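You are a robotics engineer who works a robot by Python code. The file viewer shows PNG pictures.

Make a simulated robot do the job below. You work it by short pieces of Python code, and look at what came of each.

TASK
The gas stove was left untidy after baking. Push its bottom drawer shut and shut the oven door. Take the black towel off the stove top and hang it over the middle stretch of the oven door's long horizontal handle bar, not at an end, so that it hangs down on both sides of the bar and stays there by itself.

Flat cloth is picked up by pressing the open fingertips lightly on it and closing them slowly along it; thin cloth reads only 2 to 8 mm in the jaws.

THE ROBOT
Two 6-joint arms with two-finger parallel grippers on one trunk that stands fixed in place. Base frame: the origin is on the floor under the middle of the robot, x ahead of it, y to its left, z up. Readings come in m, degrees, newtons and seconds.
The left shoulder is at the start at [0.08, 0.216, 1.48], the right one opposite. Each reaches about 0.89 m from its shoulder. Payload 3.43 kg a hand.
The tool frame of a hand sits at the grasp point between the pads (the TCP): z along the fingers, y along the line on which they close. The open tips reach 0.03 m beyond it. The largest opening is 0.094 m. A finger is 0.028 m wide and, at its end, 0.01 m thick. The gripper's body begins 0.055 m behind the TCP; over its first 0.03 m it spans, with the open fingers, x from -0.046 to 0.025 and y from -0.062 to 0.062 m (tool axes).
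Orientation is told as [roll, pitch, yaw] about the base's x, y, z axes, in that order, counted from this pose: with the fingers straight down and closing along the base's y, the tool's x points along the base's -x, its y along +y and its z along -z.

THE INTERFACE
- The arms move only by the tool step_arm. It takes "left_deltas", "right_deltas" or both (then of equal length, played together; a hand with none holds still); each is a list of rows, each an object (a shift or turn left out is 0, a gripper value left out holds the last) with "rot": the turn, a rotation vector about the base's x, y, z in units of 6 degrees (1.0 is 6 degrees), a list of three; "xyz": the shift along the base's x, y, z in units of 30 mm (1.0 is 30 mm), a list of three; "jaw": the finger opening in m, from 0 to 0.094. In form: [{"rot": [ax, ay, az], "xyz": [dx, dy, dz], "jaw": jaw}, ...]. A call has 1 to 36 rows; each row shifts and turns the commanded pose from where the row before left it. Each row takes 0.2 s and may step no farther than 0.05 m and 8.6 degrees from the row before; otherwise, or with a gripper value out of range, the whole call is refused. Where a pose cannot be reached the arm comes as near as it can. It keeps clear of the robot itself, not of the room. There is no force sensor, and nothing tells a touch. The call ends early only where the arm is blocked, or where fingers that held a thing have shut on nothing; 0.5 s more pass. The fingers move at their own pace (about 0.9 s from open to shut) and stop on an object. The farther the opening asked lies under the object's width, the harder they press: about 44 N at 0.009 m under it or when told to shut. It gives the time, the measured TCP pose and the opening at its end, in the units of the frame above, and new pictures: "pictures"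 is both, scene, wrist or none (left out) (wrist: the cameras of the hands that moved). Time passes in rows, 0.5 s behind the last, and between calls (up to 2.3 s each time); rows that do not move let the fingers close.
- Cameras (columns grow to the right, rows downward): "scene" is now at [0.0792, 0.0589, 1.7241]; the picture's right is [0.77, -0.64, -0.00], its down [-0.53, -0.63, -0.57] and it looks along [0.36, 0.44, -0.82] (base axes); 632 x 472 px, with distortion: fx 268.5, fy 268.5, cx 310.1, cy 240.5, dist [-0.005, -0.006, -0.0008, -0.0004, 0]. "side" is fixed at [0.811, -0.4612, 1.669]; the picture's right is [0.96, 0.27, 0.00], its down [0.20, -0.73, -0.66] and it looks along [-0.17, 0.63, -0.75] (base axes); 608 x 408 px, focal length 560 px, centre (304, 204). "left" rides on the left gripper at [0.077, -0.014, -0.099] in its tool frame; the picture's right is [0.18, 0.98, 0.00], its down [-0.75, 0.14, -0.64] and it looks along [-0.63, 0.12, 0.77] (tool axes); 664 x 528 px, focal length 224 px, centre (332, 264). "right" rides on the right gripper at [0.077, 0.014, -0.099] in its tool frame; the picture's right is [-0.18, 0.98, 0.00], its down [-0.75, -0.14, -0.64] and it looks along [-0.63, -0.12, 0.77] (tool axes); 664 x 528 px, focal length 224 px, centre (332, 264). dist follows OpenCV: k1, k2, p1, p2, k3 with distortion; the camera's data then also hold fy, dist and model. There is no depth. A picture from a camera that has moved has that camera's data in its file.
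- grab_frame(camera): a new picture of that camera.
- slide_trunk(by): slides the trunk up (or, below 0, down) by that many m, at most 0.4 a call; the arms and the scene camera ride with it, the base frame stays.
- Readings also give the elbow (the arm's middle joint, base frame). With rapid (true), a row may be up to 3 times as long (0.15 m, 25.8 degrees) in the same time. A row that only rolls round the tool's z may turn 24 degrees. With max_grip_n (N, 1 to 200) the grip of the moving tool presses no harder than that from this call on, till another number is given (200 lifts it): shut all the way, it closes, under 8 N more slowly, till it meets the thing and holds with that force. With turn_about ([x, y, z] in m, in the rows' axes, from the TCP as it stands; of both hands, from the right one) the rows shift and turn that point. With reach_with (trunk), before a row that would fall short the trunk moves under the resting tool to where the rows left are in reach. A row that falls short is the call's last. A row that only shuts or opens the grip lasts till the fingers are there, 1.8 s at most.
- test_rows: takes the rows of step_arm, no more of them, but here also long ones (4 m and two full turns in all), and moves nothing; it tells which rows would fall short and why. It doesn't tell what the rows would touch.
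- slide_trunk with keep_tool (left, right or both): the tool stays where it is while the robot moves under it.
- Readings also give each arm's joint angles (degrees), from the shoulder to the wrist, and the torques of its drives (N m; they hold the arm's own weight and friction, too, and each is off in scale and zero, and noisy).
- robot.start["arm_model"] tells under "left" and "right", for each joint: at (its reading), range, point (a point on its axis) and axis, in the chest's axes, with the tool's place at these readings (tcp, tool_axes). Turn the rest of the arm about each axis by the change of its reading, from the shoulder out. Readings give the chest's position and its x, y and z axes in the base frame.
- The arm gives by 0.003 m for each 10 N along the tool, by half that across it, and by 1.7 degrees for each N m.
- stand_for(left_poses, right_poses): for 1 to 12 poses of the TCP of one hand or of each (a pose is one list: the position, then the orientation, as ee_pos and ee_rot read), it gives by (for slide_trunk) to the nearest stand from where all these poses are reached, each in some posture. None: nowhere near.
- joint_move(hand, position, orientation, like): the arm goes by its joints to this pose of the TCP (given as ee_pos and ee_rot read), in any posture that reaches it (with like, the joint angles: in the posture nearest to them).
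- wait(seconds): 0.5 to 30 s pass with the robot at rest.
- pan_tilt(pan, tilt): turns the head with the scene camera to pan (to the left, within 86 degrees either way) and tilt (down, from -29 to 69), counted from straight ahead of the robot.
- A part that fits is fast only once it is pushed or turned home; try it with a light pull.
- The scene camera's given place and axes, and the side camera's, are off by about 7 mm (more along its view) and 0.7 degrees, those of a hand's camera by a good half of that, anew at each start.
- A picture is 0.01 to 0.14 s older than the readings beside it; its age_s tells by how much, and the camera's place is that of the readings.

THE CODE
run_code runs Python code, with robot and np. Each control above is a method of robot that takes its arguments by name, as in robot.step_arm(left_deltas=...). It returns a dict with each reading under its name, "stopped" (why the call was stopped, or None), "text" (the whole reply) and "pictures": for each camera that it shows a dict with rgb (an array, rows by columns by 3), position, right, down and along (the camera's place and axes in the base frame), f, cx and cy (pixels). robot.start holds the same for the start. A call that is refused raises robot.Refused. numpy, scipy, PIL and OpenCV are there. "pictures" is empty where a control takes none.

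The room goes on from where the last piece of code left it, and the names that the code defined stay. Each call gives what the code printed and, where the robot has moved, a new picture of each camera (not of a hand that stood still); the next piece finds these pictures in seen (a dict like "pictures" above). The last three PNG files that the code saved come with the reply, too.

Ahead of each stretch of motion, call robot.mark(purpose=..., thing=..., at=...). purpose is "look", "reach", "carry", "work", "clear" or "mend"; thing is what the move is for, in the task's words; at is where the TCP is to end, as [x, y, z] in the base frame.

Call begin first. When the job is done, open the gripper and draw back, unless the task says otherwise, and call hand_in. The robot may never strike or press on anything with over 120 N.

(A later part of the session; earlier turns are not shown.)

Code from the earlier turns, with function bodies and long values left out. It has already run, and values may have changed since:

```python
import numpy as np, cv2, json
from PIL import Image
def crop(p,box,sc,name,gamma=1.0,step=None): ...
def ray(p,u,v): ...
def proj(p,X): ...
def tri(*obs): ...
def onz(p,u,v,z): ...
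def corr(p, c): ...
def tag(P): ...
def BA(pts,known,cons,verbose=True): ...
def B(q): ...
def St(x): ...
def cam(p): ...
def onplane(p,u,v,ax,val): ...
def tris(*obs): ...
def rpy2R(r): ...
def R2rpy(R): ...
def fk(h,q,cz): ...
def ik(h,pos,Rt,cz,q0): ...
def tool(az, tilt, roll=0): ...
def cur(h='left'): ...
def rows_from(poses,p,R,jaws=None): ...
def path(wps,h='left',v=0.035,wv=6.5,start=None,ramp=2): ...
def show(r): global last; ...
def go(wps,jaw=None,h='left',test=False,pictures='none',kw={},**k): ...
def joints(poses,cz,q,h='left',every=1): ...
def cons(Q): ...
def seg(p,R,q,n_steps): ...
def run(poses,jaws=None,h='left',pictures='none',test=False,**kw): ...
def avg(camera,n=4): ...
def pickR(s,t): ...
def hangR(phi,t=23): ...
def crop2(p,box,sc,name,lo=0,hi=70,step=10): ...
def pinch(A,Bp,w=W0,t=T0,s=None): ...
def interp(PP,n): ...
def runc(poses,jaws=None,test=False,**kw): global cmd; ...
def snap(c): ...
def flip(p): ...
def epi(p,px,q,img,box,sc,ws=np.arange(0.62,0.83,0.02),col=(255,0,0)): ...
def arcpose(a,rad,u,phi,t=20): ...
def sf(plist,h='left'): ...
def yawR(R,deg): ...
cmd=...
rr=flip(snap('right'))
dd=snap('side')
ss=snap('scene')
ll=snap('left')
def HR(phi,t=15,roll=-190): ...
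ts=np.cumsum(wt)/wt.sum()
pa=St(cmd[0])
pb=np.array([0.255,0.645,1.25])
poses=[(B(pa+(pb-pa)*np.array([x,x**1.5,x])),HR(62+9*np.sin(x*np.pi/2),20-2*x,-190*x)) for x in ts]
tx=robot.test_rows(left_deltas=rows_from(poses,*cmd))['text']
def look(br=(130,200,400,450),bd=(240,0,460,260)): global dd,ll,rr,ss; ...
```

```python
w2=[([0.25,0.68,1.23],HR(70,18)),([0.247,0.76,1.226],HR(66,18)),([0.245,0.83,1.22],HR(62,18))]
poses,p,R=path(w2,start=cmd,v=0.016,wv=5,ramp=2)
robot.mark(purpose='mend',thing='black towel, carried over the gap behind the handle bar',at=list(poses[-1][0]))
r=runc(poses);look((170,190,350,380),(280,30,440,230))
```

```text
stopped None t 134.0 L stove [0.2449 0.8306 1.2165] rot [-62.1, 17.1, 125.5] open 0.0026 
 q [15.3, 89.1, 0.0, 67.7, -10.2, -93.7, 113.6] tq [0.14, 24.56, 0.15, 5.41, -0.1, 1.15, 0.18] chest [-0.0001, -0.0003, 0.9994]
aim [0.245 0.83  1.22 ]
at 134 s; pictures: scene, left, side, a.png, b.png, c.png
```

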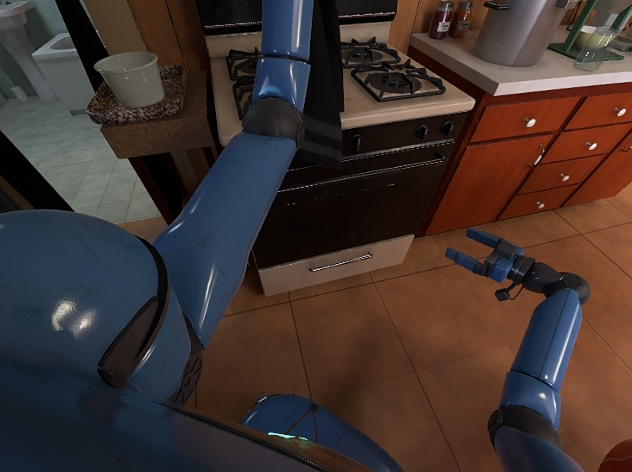

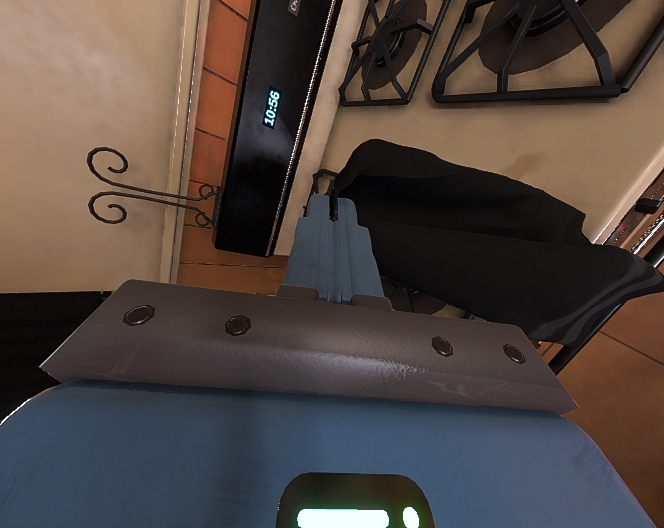

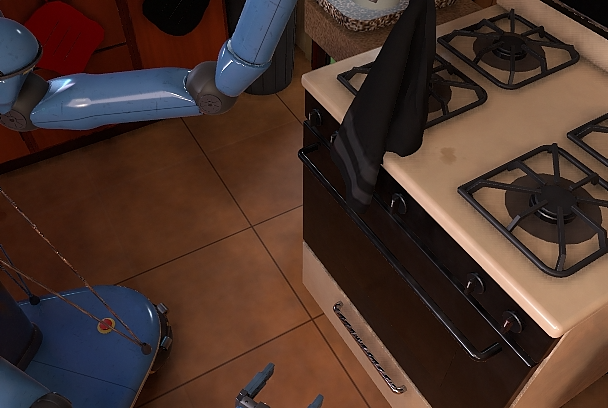

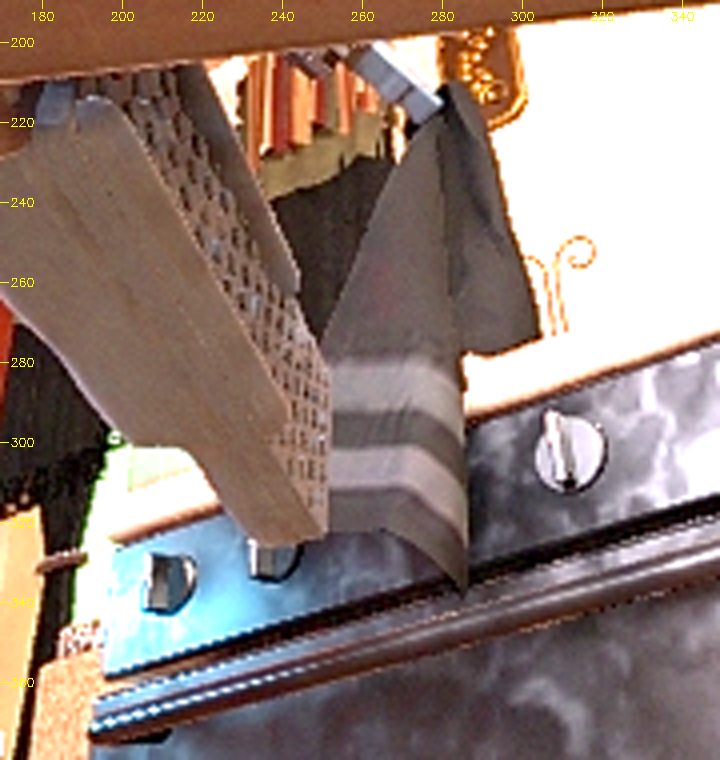

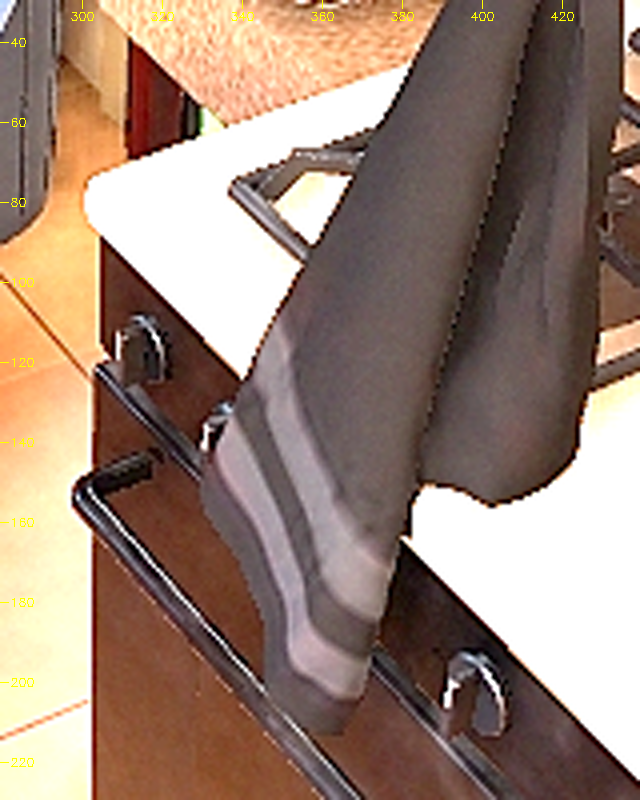

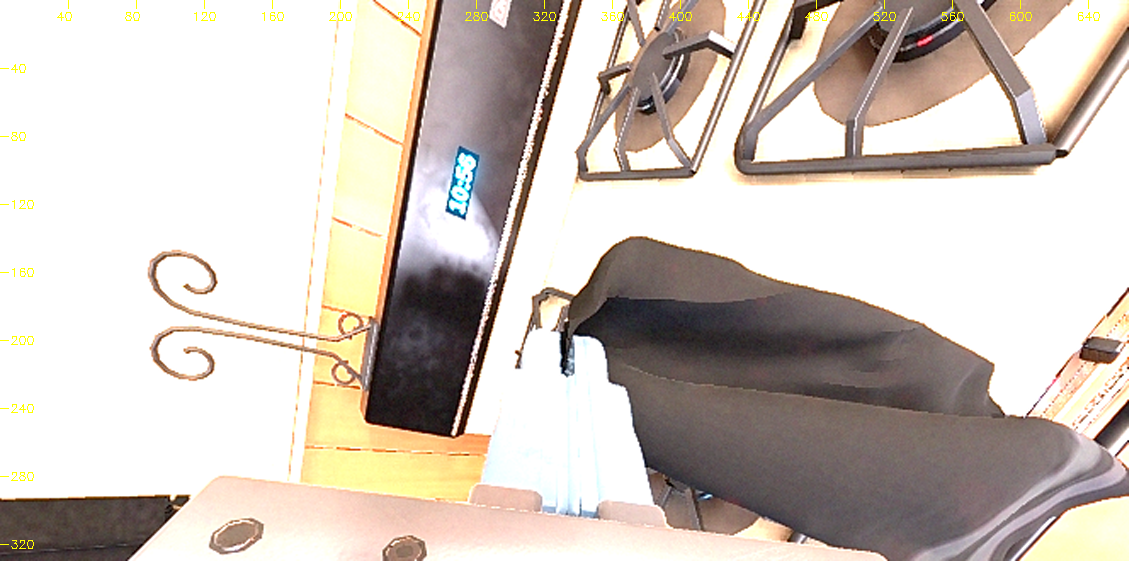

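```python
look((170,190,350,380),(280,30,440,230))
box=(310,130,400,230);crop2(dd,box,10,'b.png',0,70,10);im=np.array(Image.open('b.png'))
box2=(280,110,360,190);crop2(ss,box2,12,'c.png',0,70,10);im2=np.array(Image.open('c.png'))
for px,col in [((286,338),(255,0,0)),((276,328),(0,255,0)),((266,321.5),(0,255,255)),((253,322),(255,255,0))]:
    epi(rr,px,dd,im,box,10,ws=np.arange(0.70,0.79,0.02),col=col);epi(rr,px,ss,im2,box2,12,ws=np.arange(0.70,0.79,0.02),col=col);print(px,[onplane(rr,*px,1,w).round(3) for w in (0.72,0.74,0.76)])
Image.fromarray(im).save('b.png');Image.fromarray(im2).save('c.png')
```

```text
(286, 338) [array([0.333, 0.72 , 0.749]), array([0.32 , 0.74 , 0.754]), array([0.308, 0.76 , 0.758])]
(276, 328) [array([0.311, 0.72 , 0.775]), array([0.297, 0.74 , 0.781]), array([0.284, 0.76 , 0.787])]
(266, 321.5) [array([0.286, 0.72 , 0.795]), array([0.272, 0.74 , 0.802]), array([0.257, 0.76 , 0.809])]
(253, 322) [array([0.252, 0.72 , 0.803]), array([0.236, 0.74 , 0.811]), array([0.219, 0.76 , 0.818])]
at 136 s; pictures: a.png, b.png, c.png
```

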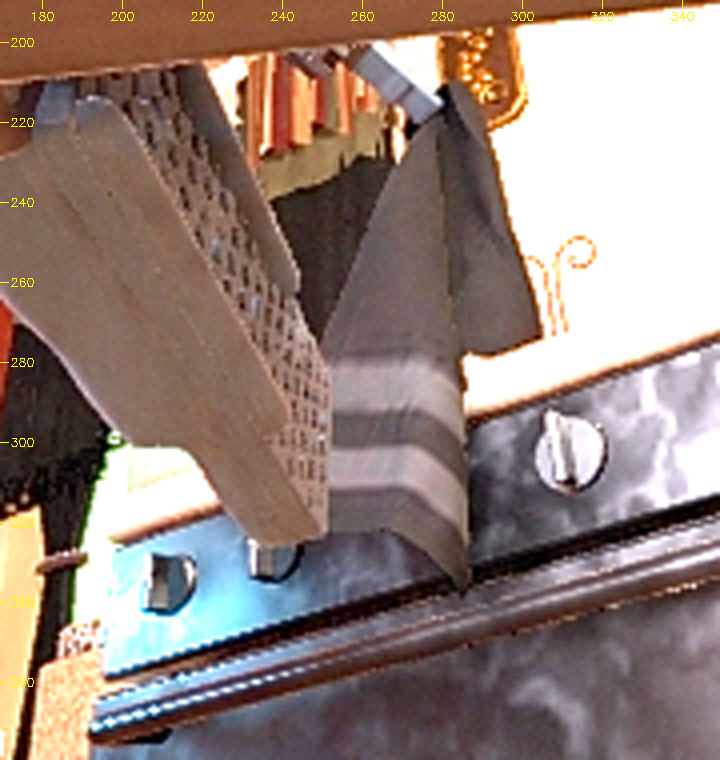

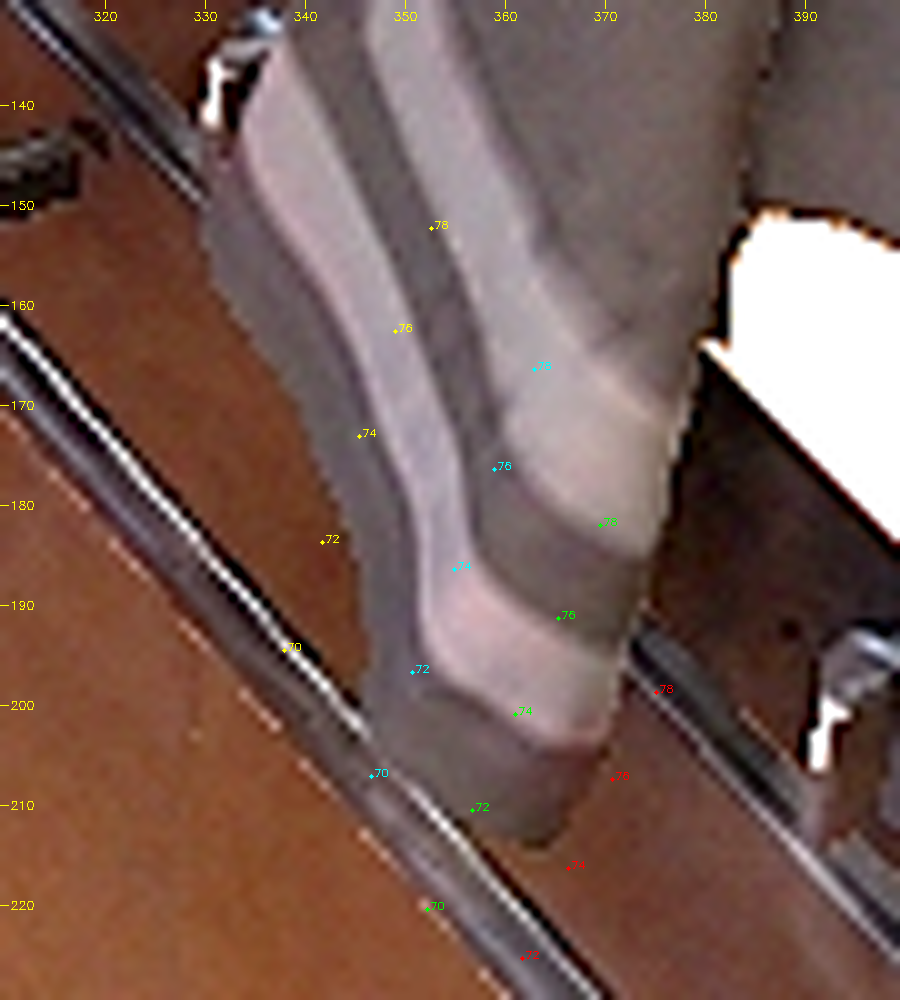

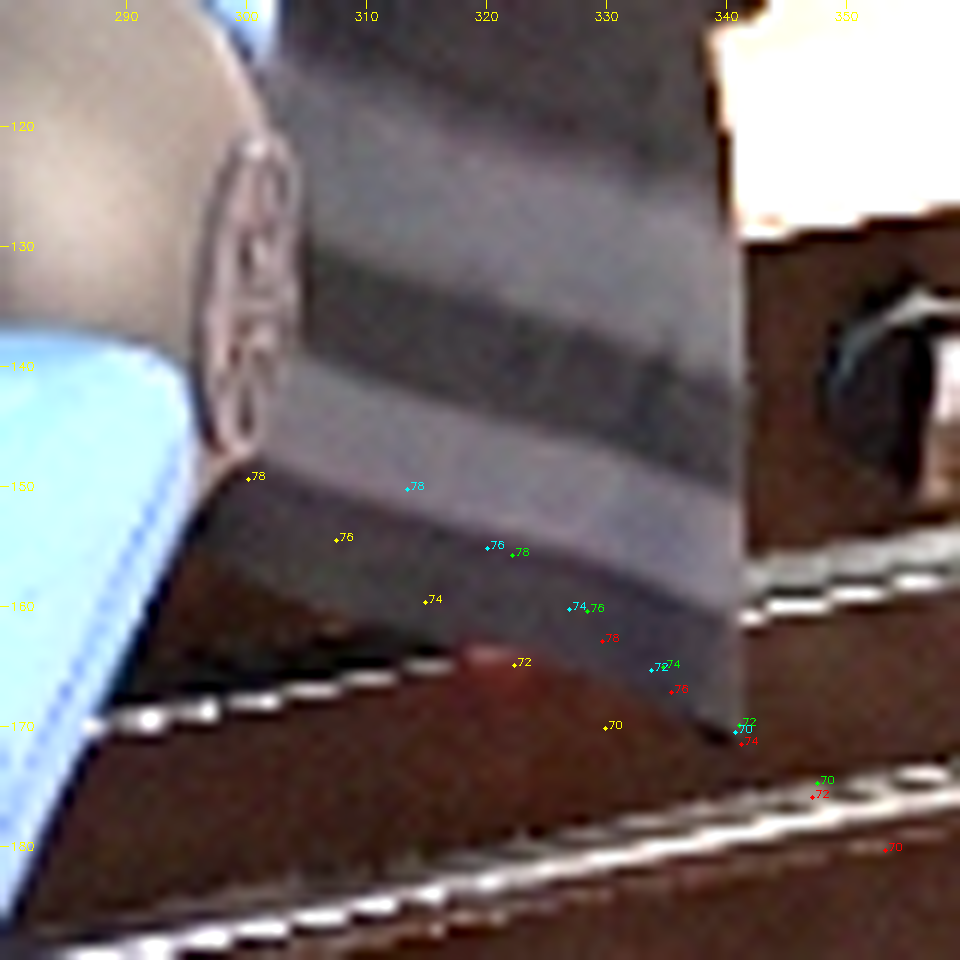

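```python
def hem():
    look((200,230,350,400),(300,100,420,260))
    crop2(ss,(270,90,380,210),8,'c.png',0,70,10)
w2=[([0.215,0.845,1.215],HR(60,18,-218))]
poses,p,R=path(w2,start=cmd,v=0.01,wv=6,ramp=2)
r=runc(poses);hem()
```

```text
stopped None t 137.3 L stove [0.2127 0.8455 1.2112] rot [-50.6, 40.9, 144.0] open 0.0026 
 q [19.3, 89.7, 0.0, 66.6, -5.6, -95.1, 140.9] tq [0.82, 24.56, -0.18, 5.55, 0.07, 1.06, 0.15] chest [-0.0002, -0.0001, 0.9994]
aim [0.215 0.845 1.215]
at 137 s; pictures: scene, left, side, a.png, b.png, c.png
```

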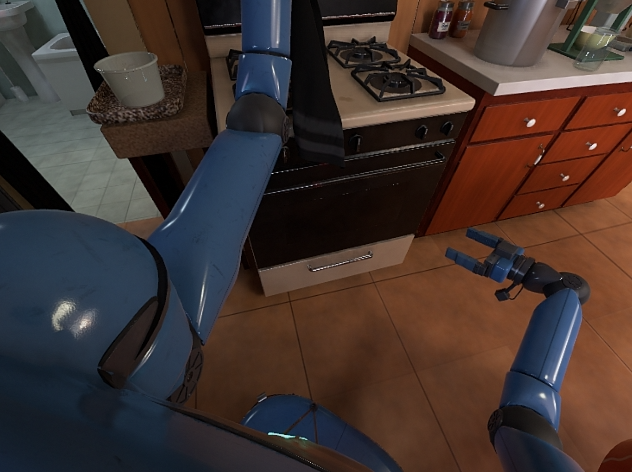

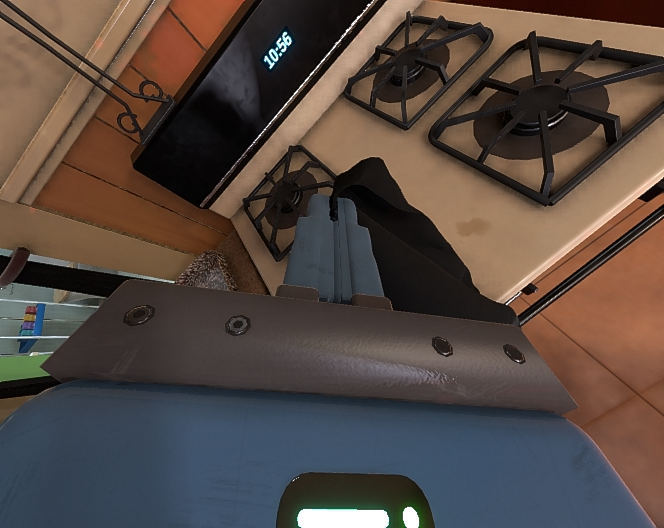

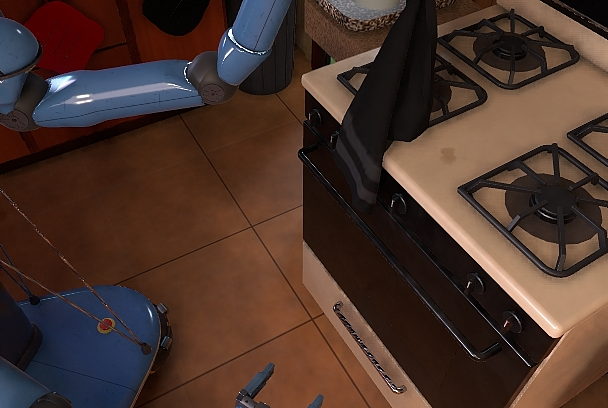

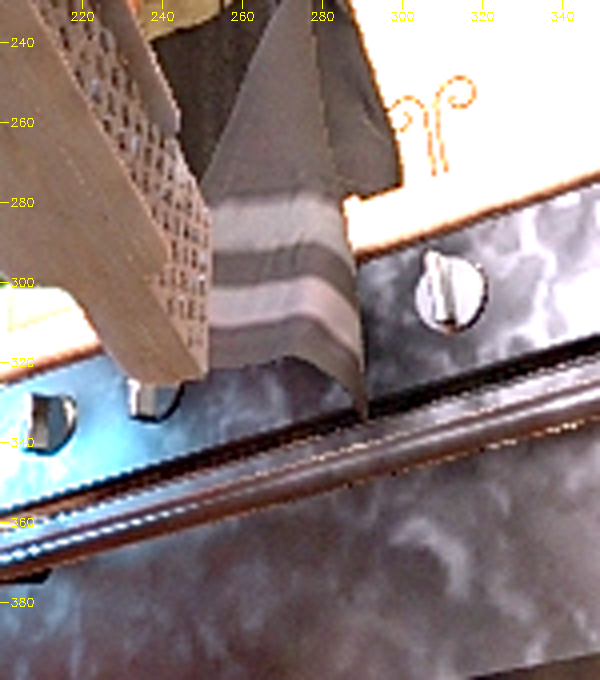

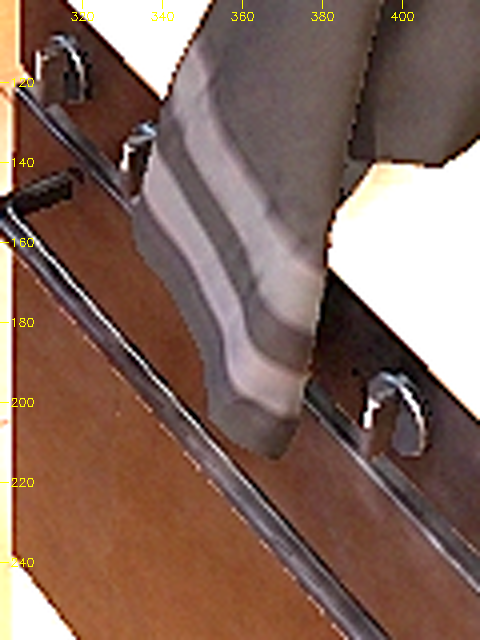

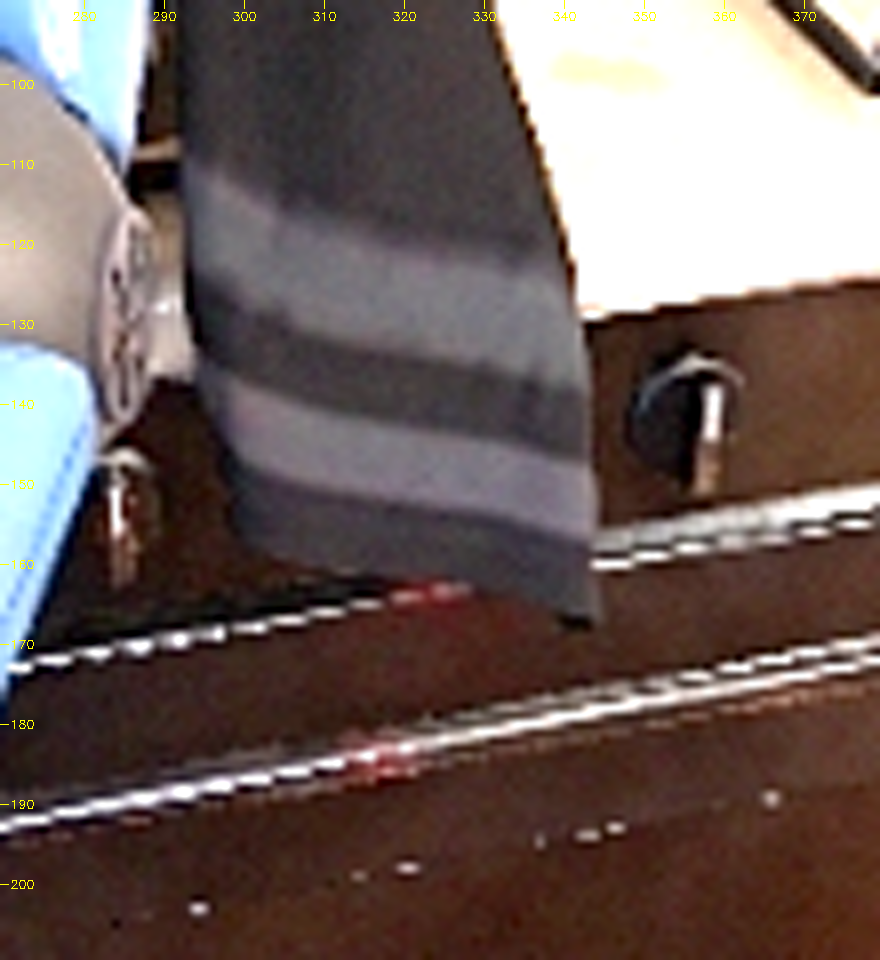

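```python
def hemcheck(pxs):
    box=(310,130,400,240);crop2(dd,box,9,'b.png',0,70,10);im=np.array(Image.open('b.png'))
    box2=(280,110,370,200);crop2(ss,box2,11,'c.png',0,70,10);im2=np.array(Image.open('c.png'))
    for px,col in zip(pxs,[(255,0,0),(0,255,0),(0,255,255),(255,255,0),(255,0,255)]):
        epi(rr,px,dd,im,box,9,ws=np.arange(0.70,0.79,0.02),col=col);epi(rr,px,ss,im2,box2,11,ws=np.arange(0.70,0.79,0.02),col=col);print(px,[onplane(rr,*px,1,w).round(3) for w in (0.72,0.74,0.76)])
    Image.fromarray(im).save('b.png');Image.fromarray(im2).save('c.png')
hemcheck([(291,335),(282,324),(271,318.5),(255,321)])
print(proj(rr,B([0.3,0.7315,0.734])),proj(rr,B([0.3716,0.7755,0.8258])),proj(cam(ss),B([0.3,0.7315,0.734])))
```

```text
(291, 335) [array([0.345, 0.72 , 0.752]), array([0.333, 0.74 , 0.757]), array([0.321, 0.76 , 0.761])]
(282, 324) [array([0.326, 0.72 , 0.779]), array([0.313, 0.74 , 0.785]), array([0.301, 0.76 , 0.791])]
(271, 318.5) [array([0.3  , 0.72 , 0.798]), array([0.286, 0.74 , 0.805]), array([0.272, 0.76 , 0.812])]
(255, 321) [array([0.257, 0.72 , 0.804]), array([0.241, 0.74 , 0.811]), array([0.225, 0.76 , 0.819])]
[[276.4135 349.599 ]] [[310.0111 302.5351]] [[335.5766 179.5105]]
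at 137 s; pictures: b.png, c.png
```

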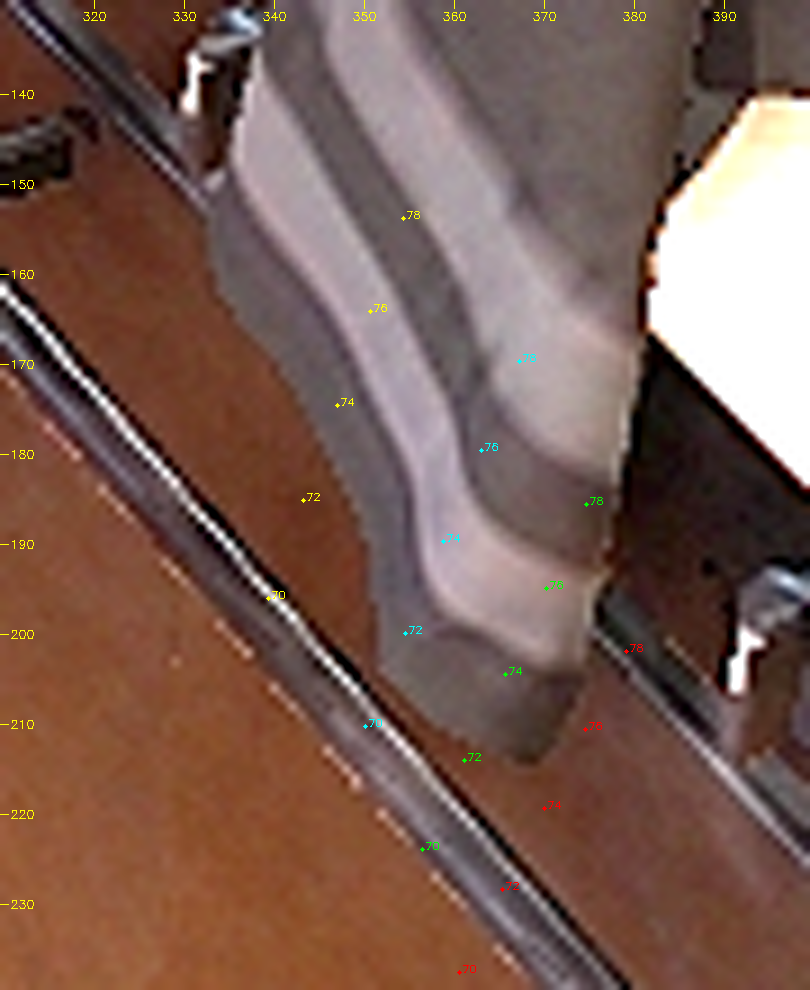

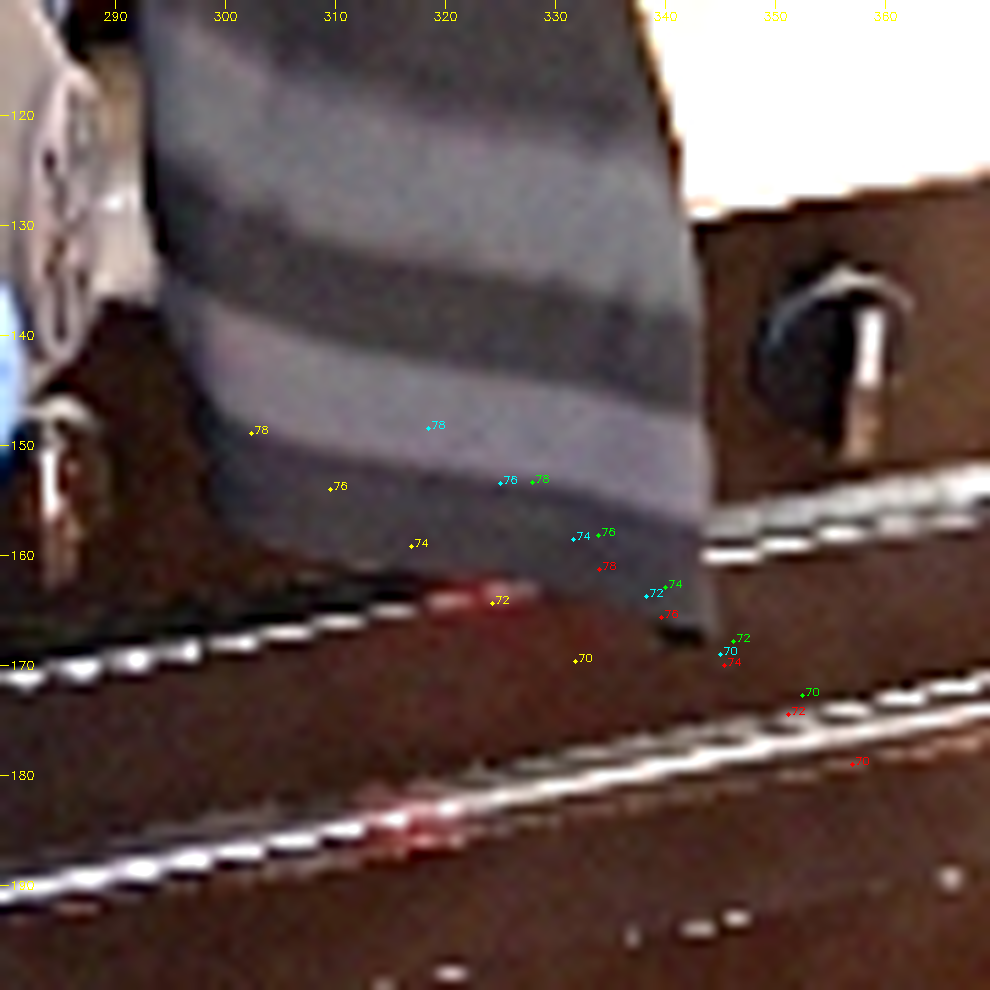

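```python
w2=[([0.215,0.88,1.195],HR(58,18,-218)),([0.215,0.92,1.165],HR(56,18,-218))]
poses,p,R=path(w2,start=cmd,v=0.016,wv=6,ramp=2)
r=runc(poses);hem()
```

```text
stopped None t 139.7 L stove [0.2134 0.9201 1.1614] rot [-45.6, 40.0, 147.5] open 0.0026 
 q [22.8, 93.7, 0.0, 44.8, -2.2, -80.8, 141.3] tq [0.43, 25.89, 0.1, 7.32, -0.02, 0.98, 0.17] chest [-0.0003, -0.0003, 0.9994]
aim [0.215 0.92  1.165]
at 140 s; pictures: scene, left, side, a.png, b.png, c.png
```

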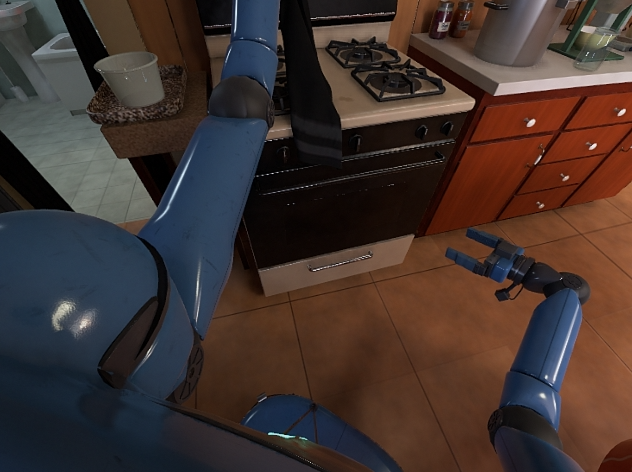

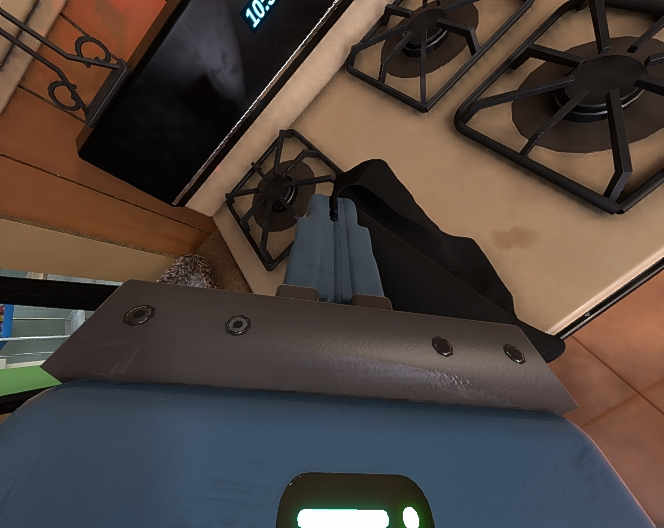

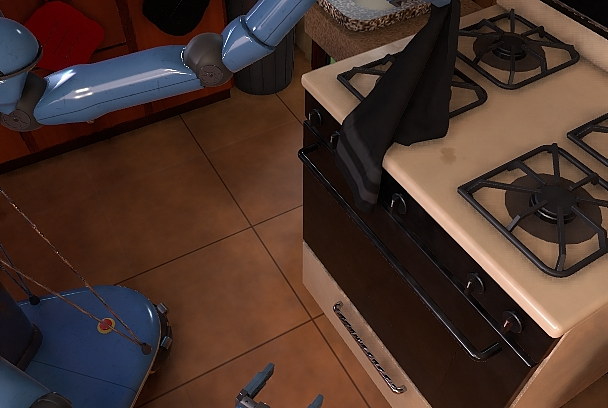

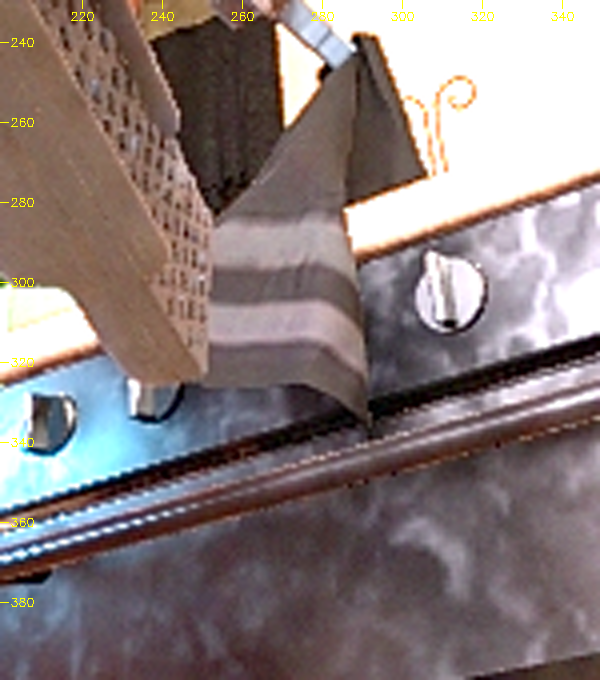

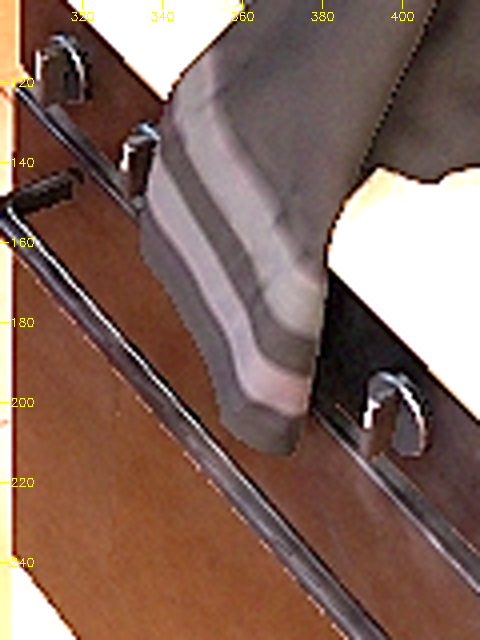

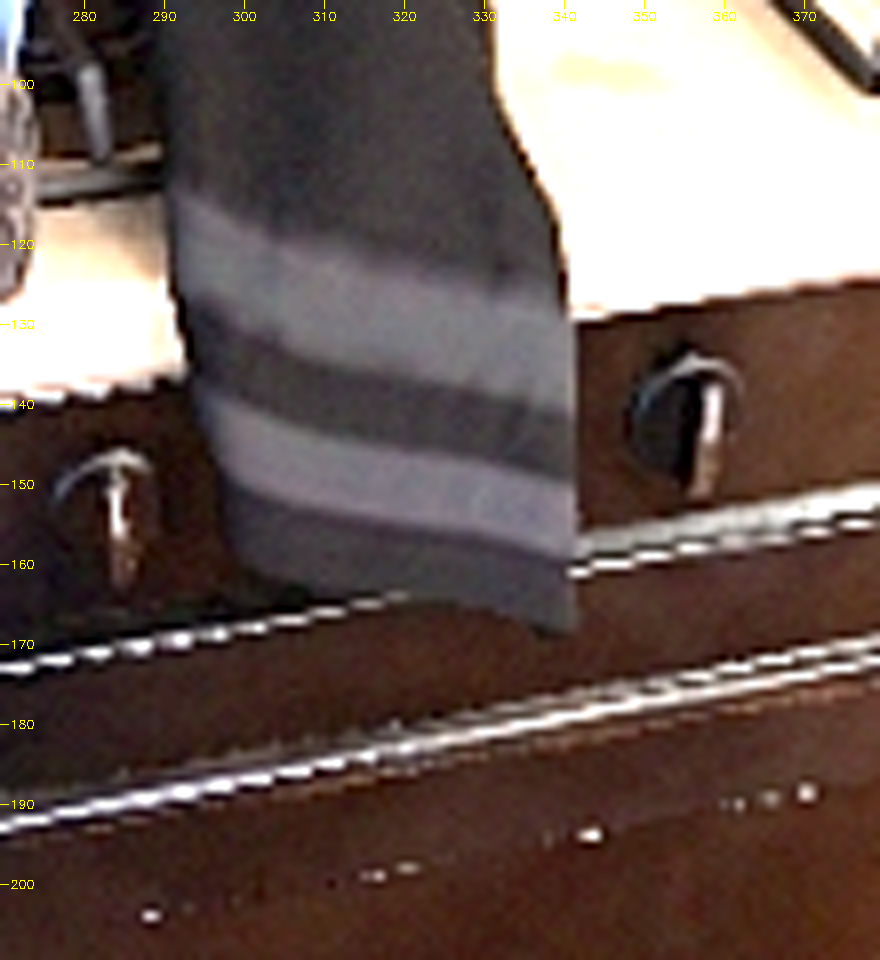

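```python
hemcheck([(292,337),(284,330),(274,325),(256,326)])
```

```text
(292, 337) [array([0.346, 0.72 , 0.748]), array([0.335, 0.74 , 0.752]), array([0.323, 0.76 , 0.757])]
(284, 330) [array([0.329, 0.72 , 0.766]), array([0.317, 0.74 , 0.771]), array([0.304, 0.76 , 0.777])]
(274, 325) [array([0.306, 0.72 , 0.783]), array([0.292, 0.74 , 0.789]), array([0.279, 0.76 , 0.795])]
(256, 326) [array([0.26 , 0.72 , 0.793]), array([0.244, 0.74 , 0.799]), array([0.228, 0.76 , 0.806])]
at 140 s; pictures: b.png, c.png
```

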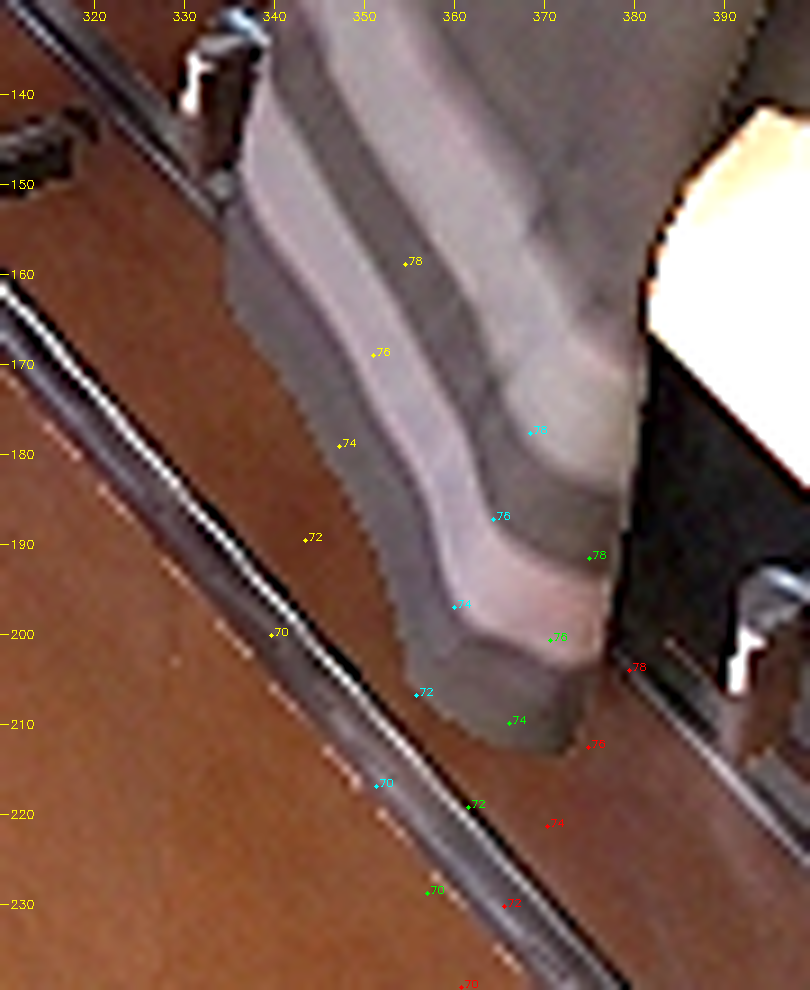

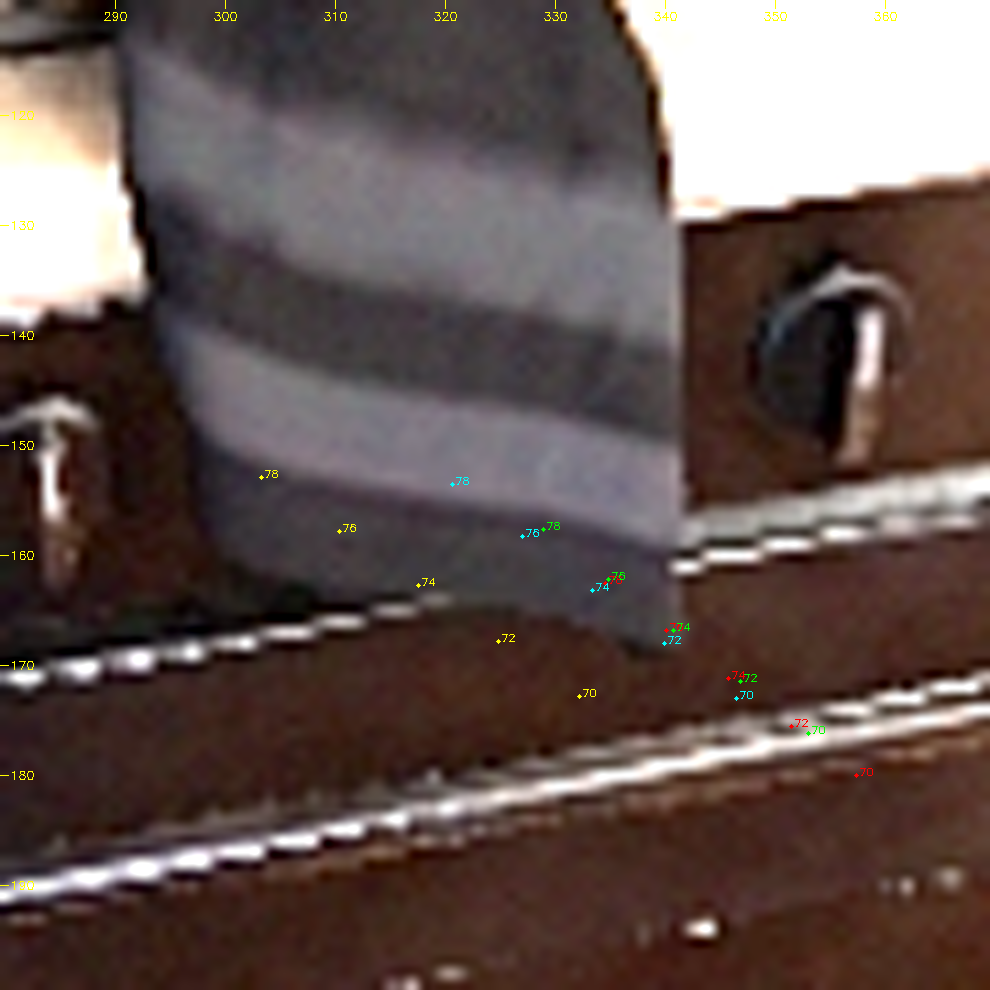

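```python
w2=[([0.22,0.918,1.075],HR(54,18,-218))]
poses,p,R=path(w2,start=cmd,v=0.011,wv=6,ramp=2)
robot.mark(purpose='mend',thing='black towel, fed behind the handle bar',at=list(poses[-1][0]))
r=runc(poses);hem()
```

```text
stopped None t 142.4 L stove [0.2192 0.919  1.0714] rot [-43.4, 40.2, 148.9] open 0.0026 
 q [22.4, 79.9, 0.0, 58.7, -1.9, -82.3, 142.3] tq [0.15, 26.4, 0.11, 6.84, -0.04, 0.98, 0.19] chest [-0.0002, -0.0002, 0.9994]
aim [0.22  0.918 1.075]
at 143 s; pictures: scene, left, side, a.png, b.png, c.png
```

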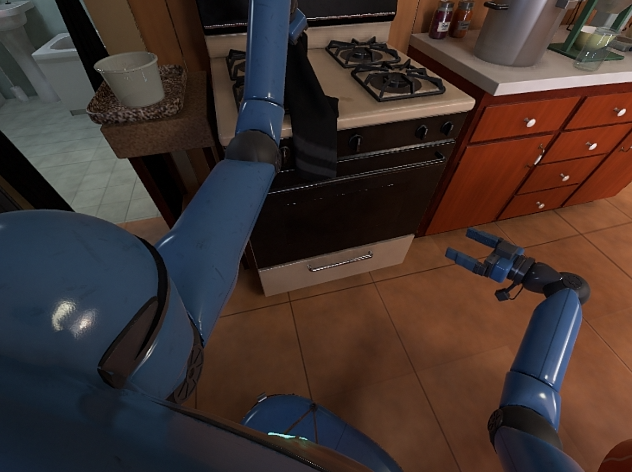

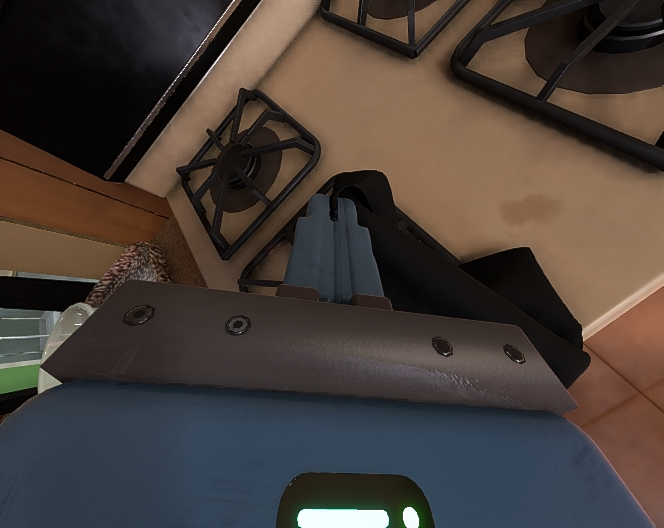

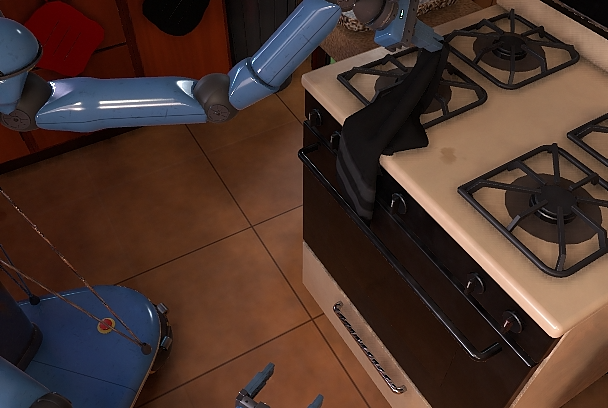

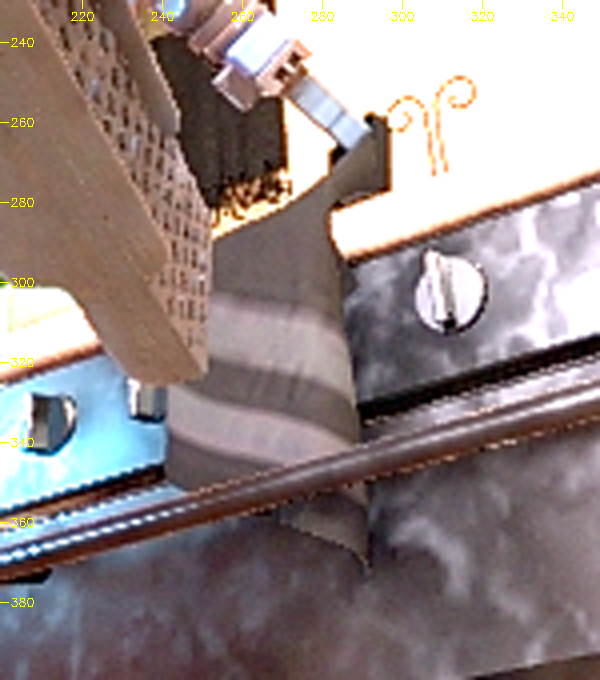

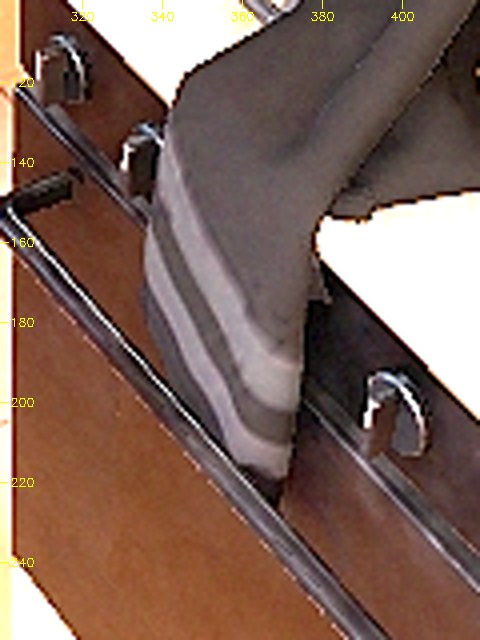

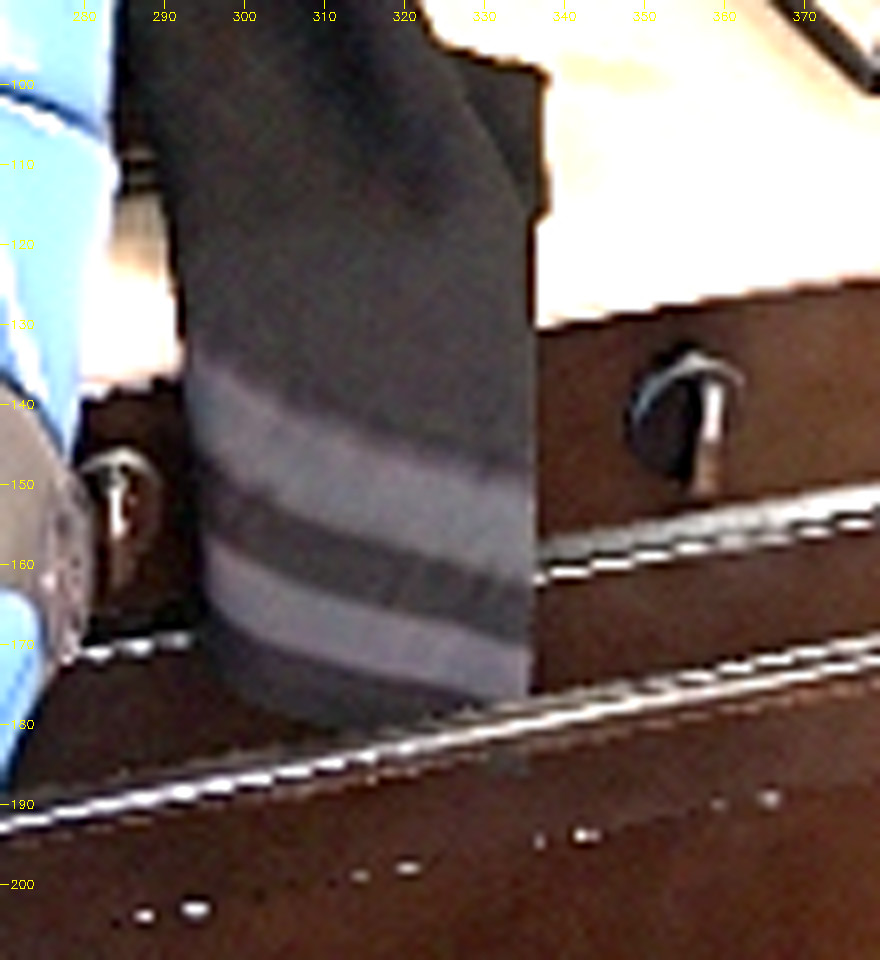

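```python
def hem():
    look((190,230,400,480),(280,100,440,320))
    crop2(ss,(260,90,410,250),6.5,'c.png',0,70,10)
w2=[([0.228,0.86,1.05],HR(53,18,-215)),([0.24,0.79,1.03],HR(52,18,-205)),([0.25,0.745,1.01],HR(52,18,-192))]
poses,p,R=path(w2,start=cmd,v=0.014,wv=6,ramp=2)
robot.mark(purpose='mend',thing='black towel, fed behind the handle bar',at=list(poses[-1][0]))
r=runc(poses);hem()
```

```text
stopped None t 146.0 L stove [0.2497 0.7463 1.006 ] rot [-51.3, 20.5, 129.9] open 0.0026 
 q [10.6, 58.4, 0.0, 101.9, -11.4, -106.7, 120.4] tq [0.04, 21.89, -0.12, 4.28, -0.03, 1.14, 0.09] chest [-0.0001, -0.0002, 0.9994]
aim [0.25  0.745 1.01 ]
at 146 s; pictures: scene, left, side, a.png, b.png, c.png
```

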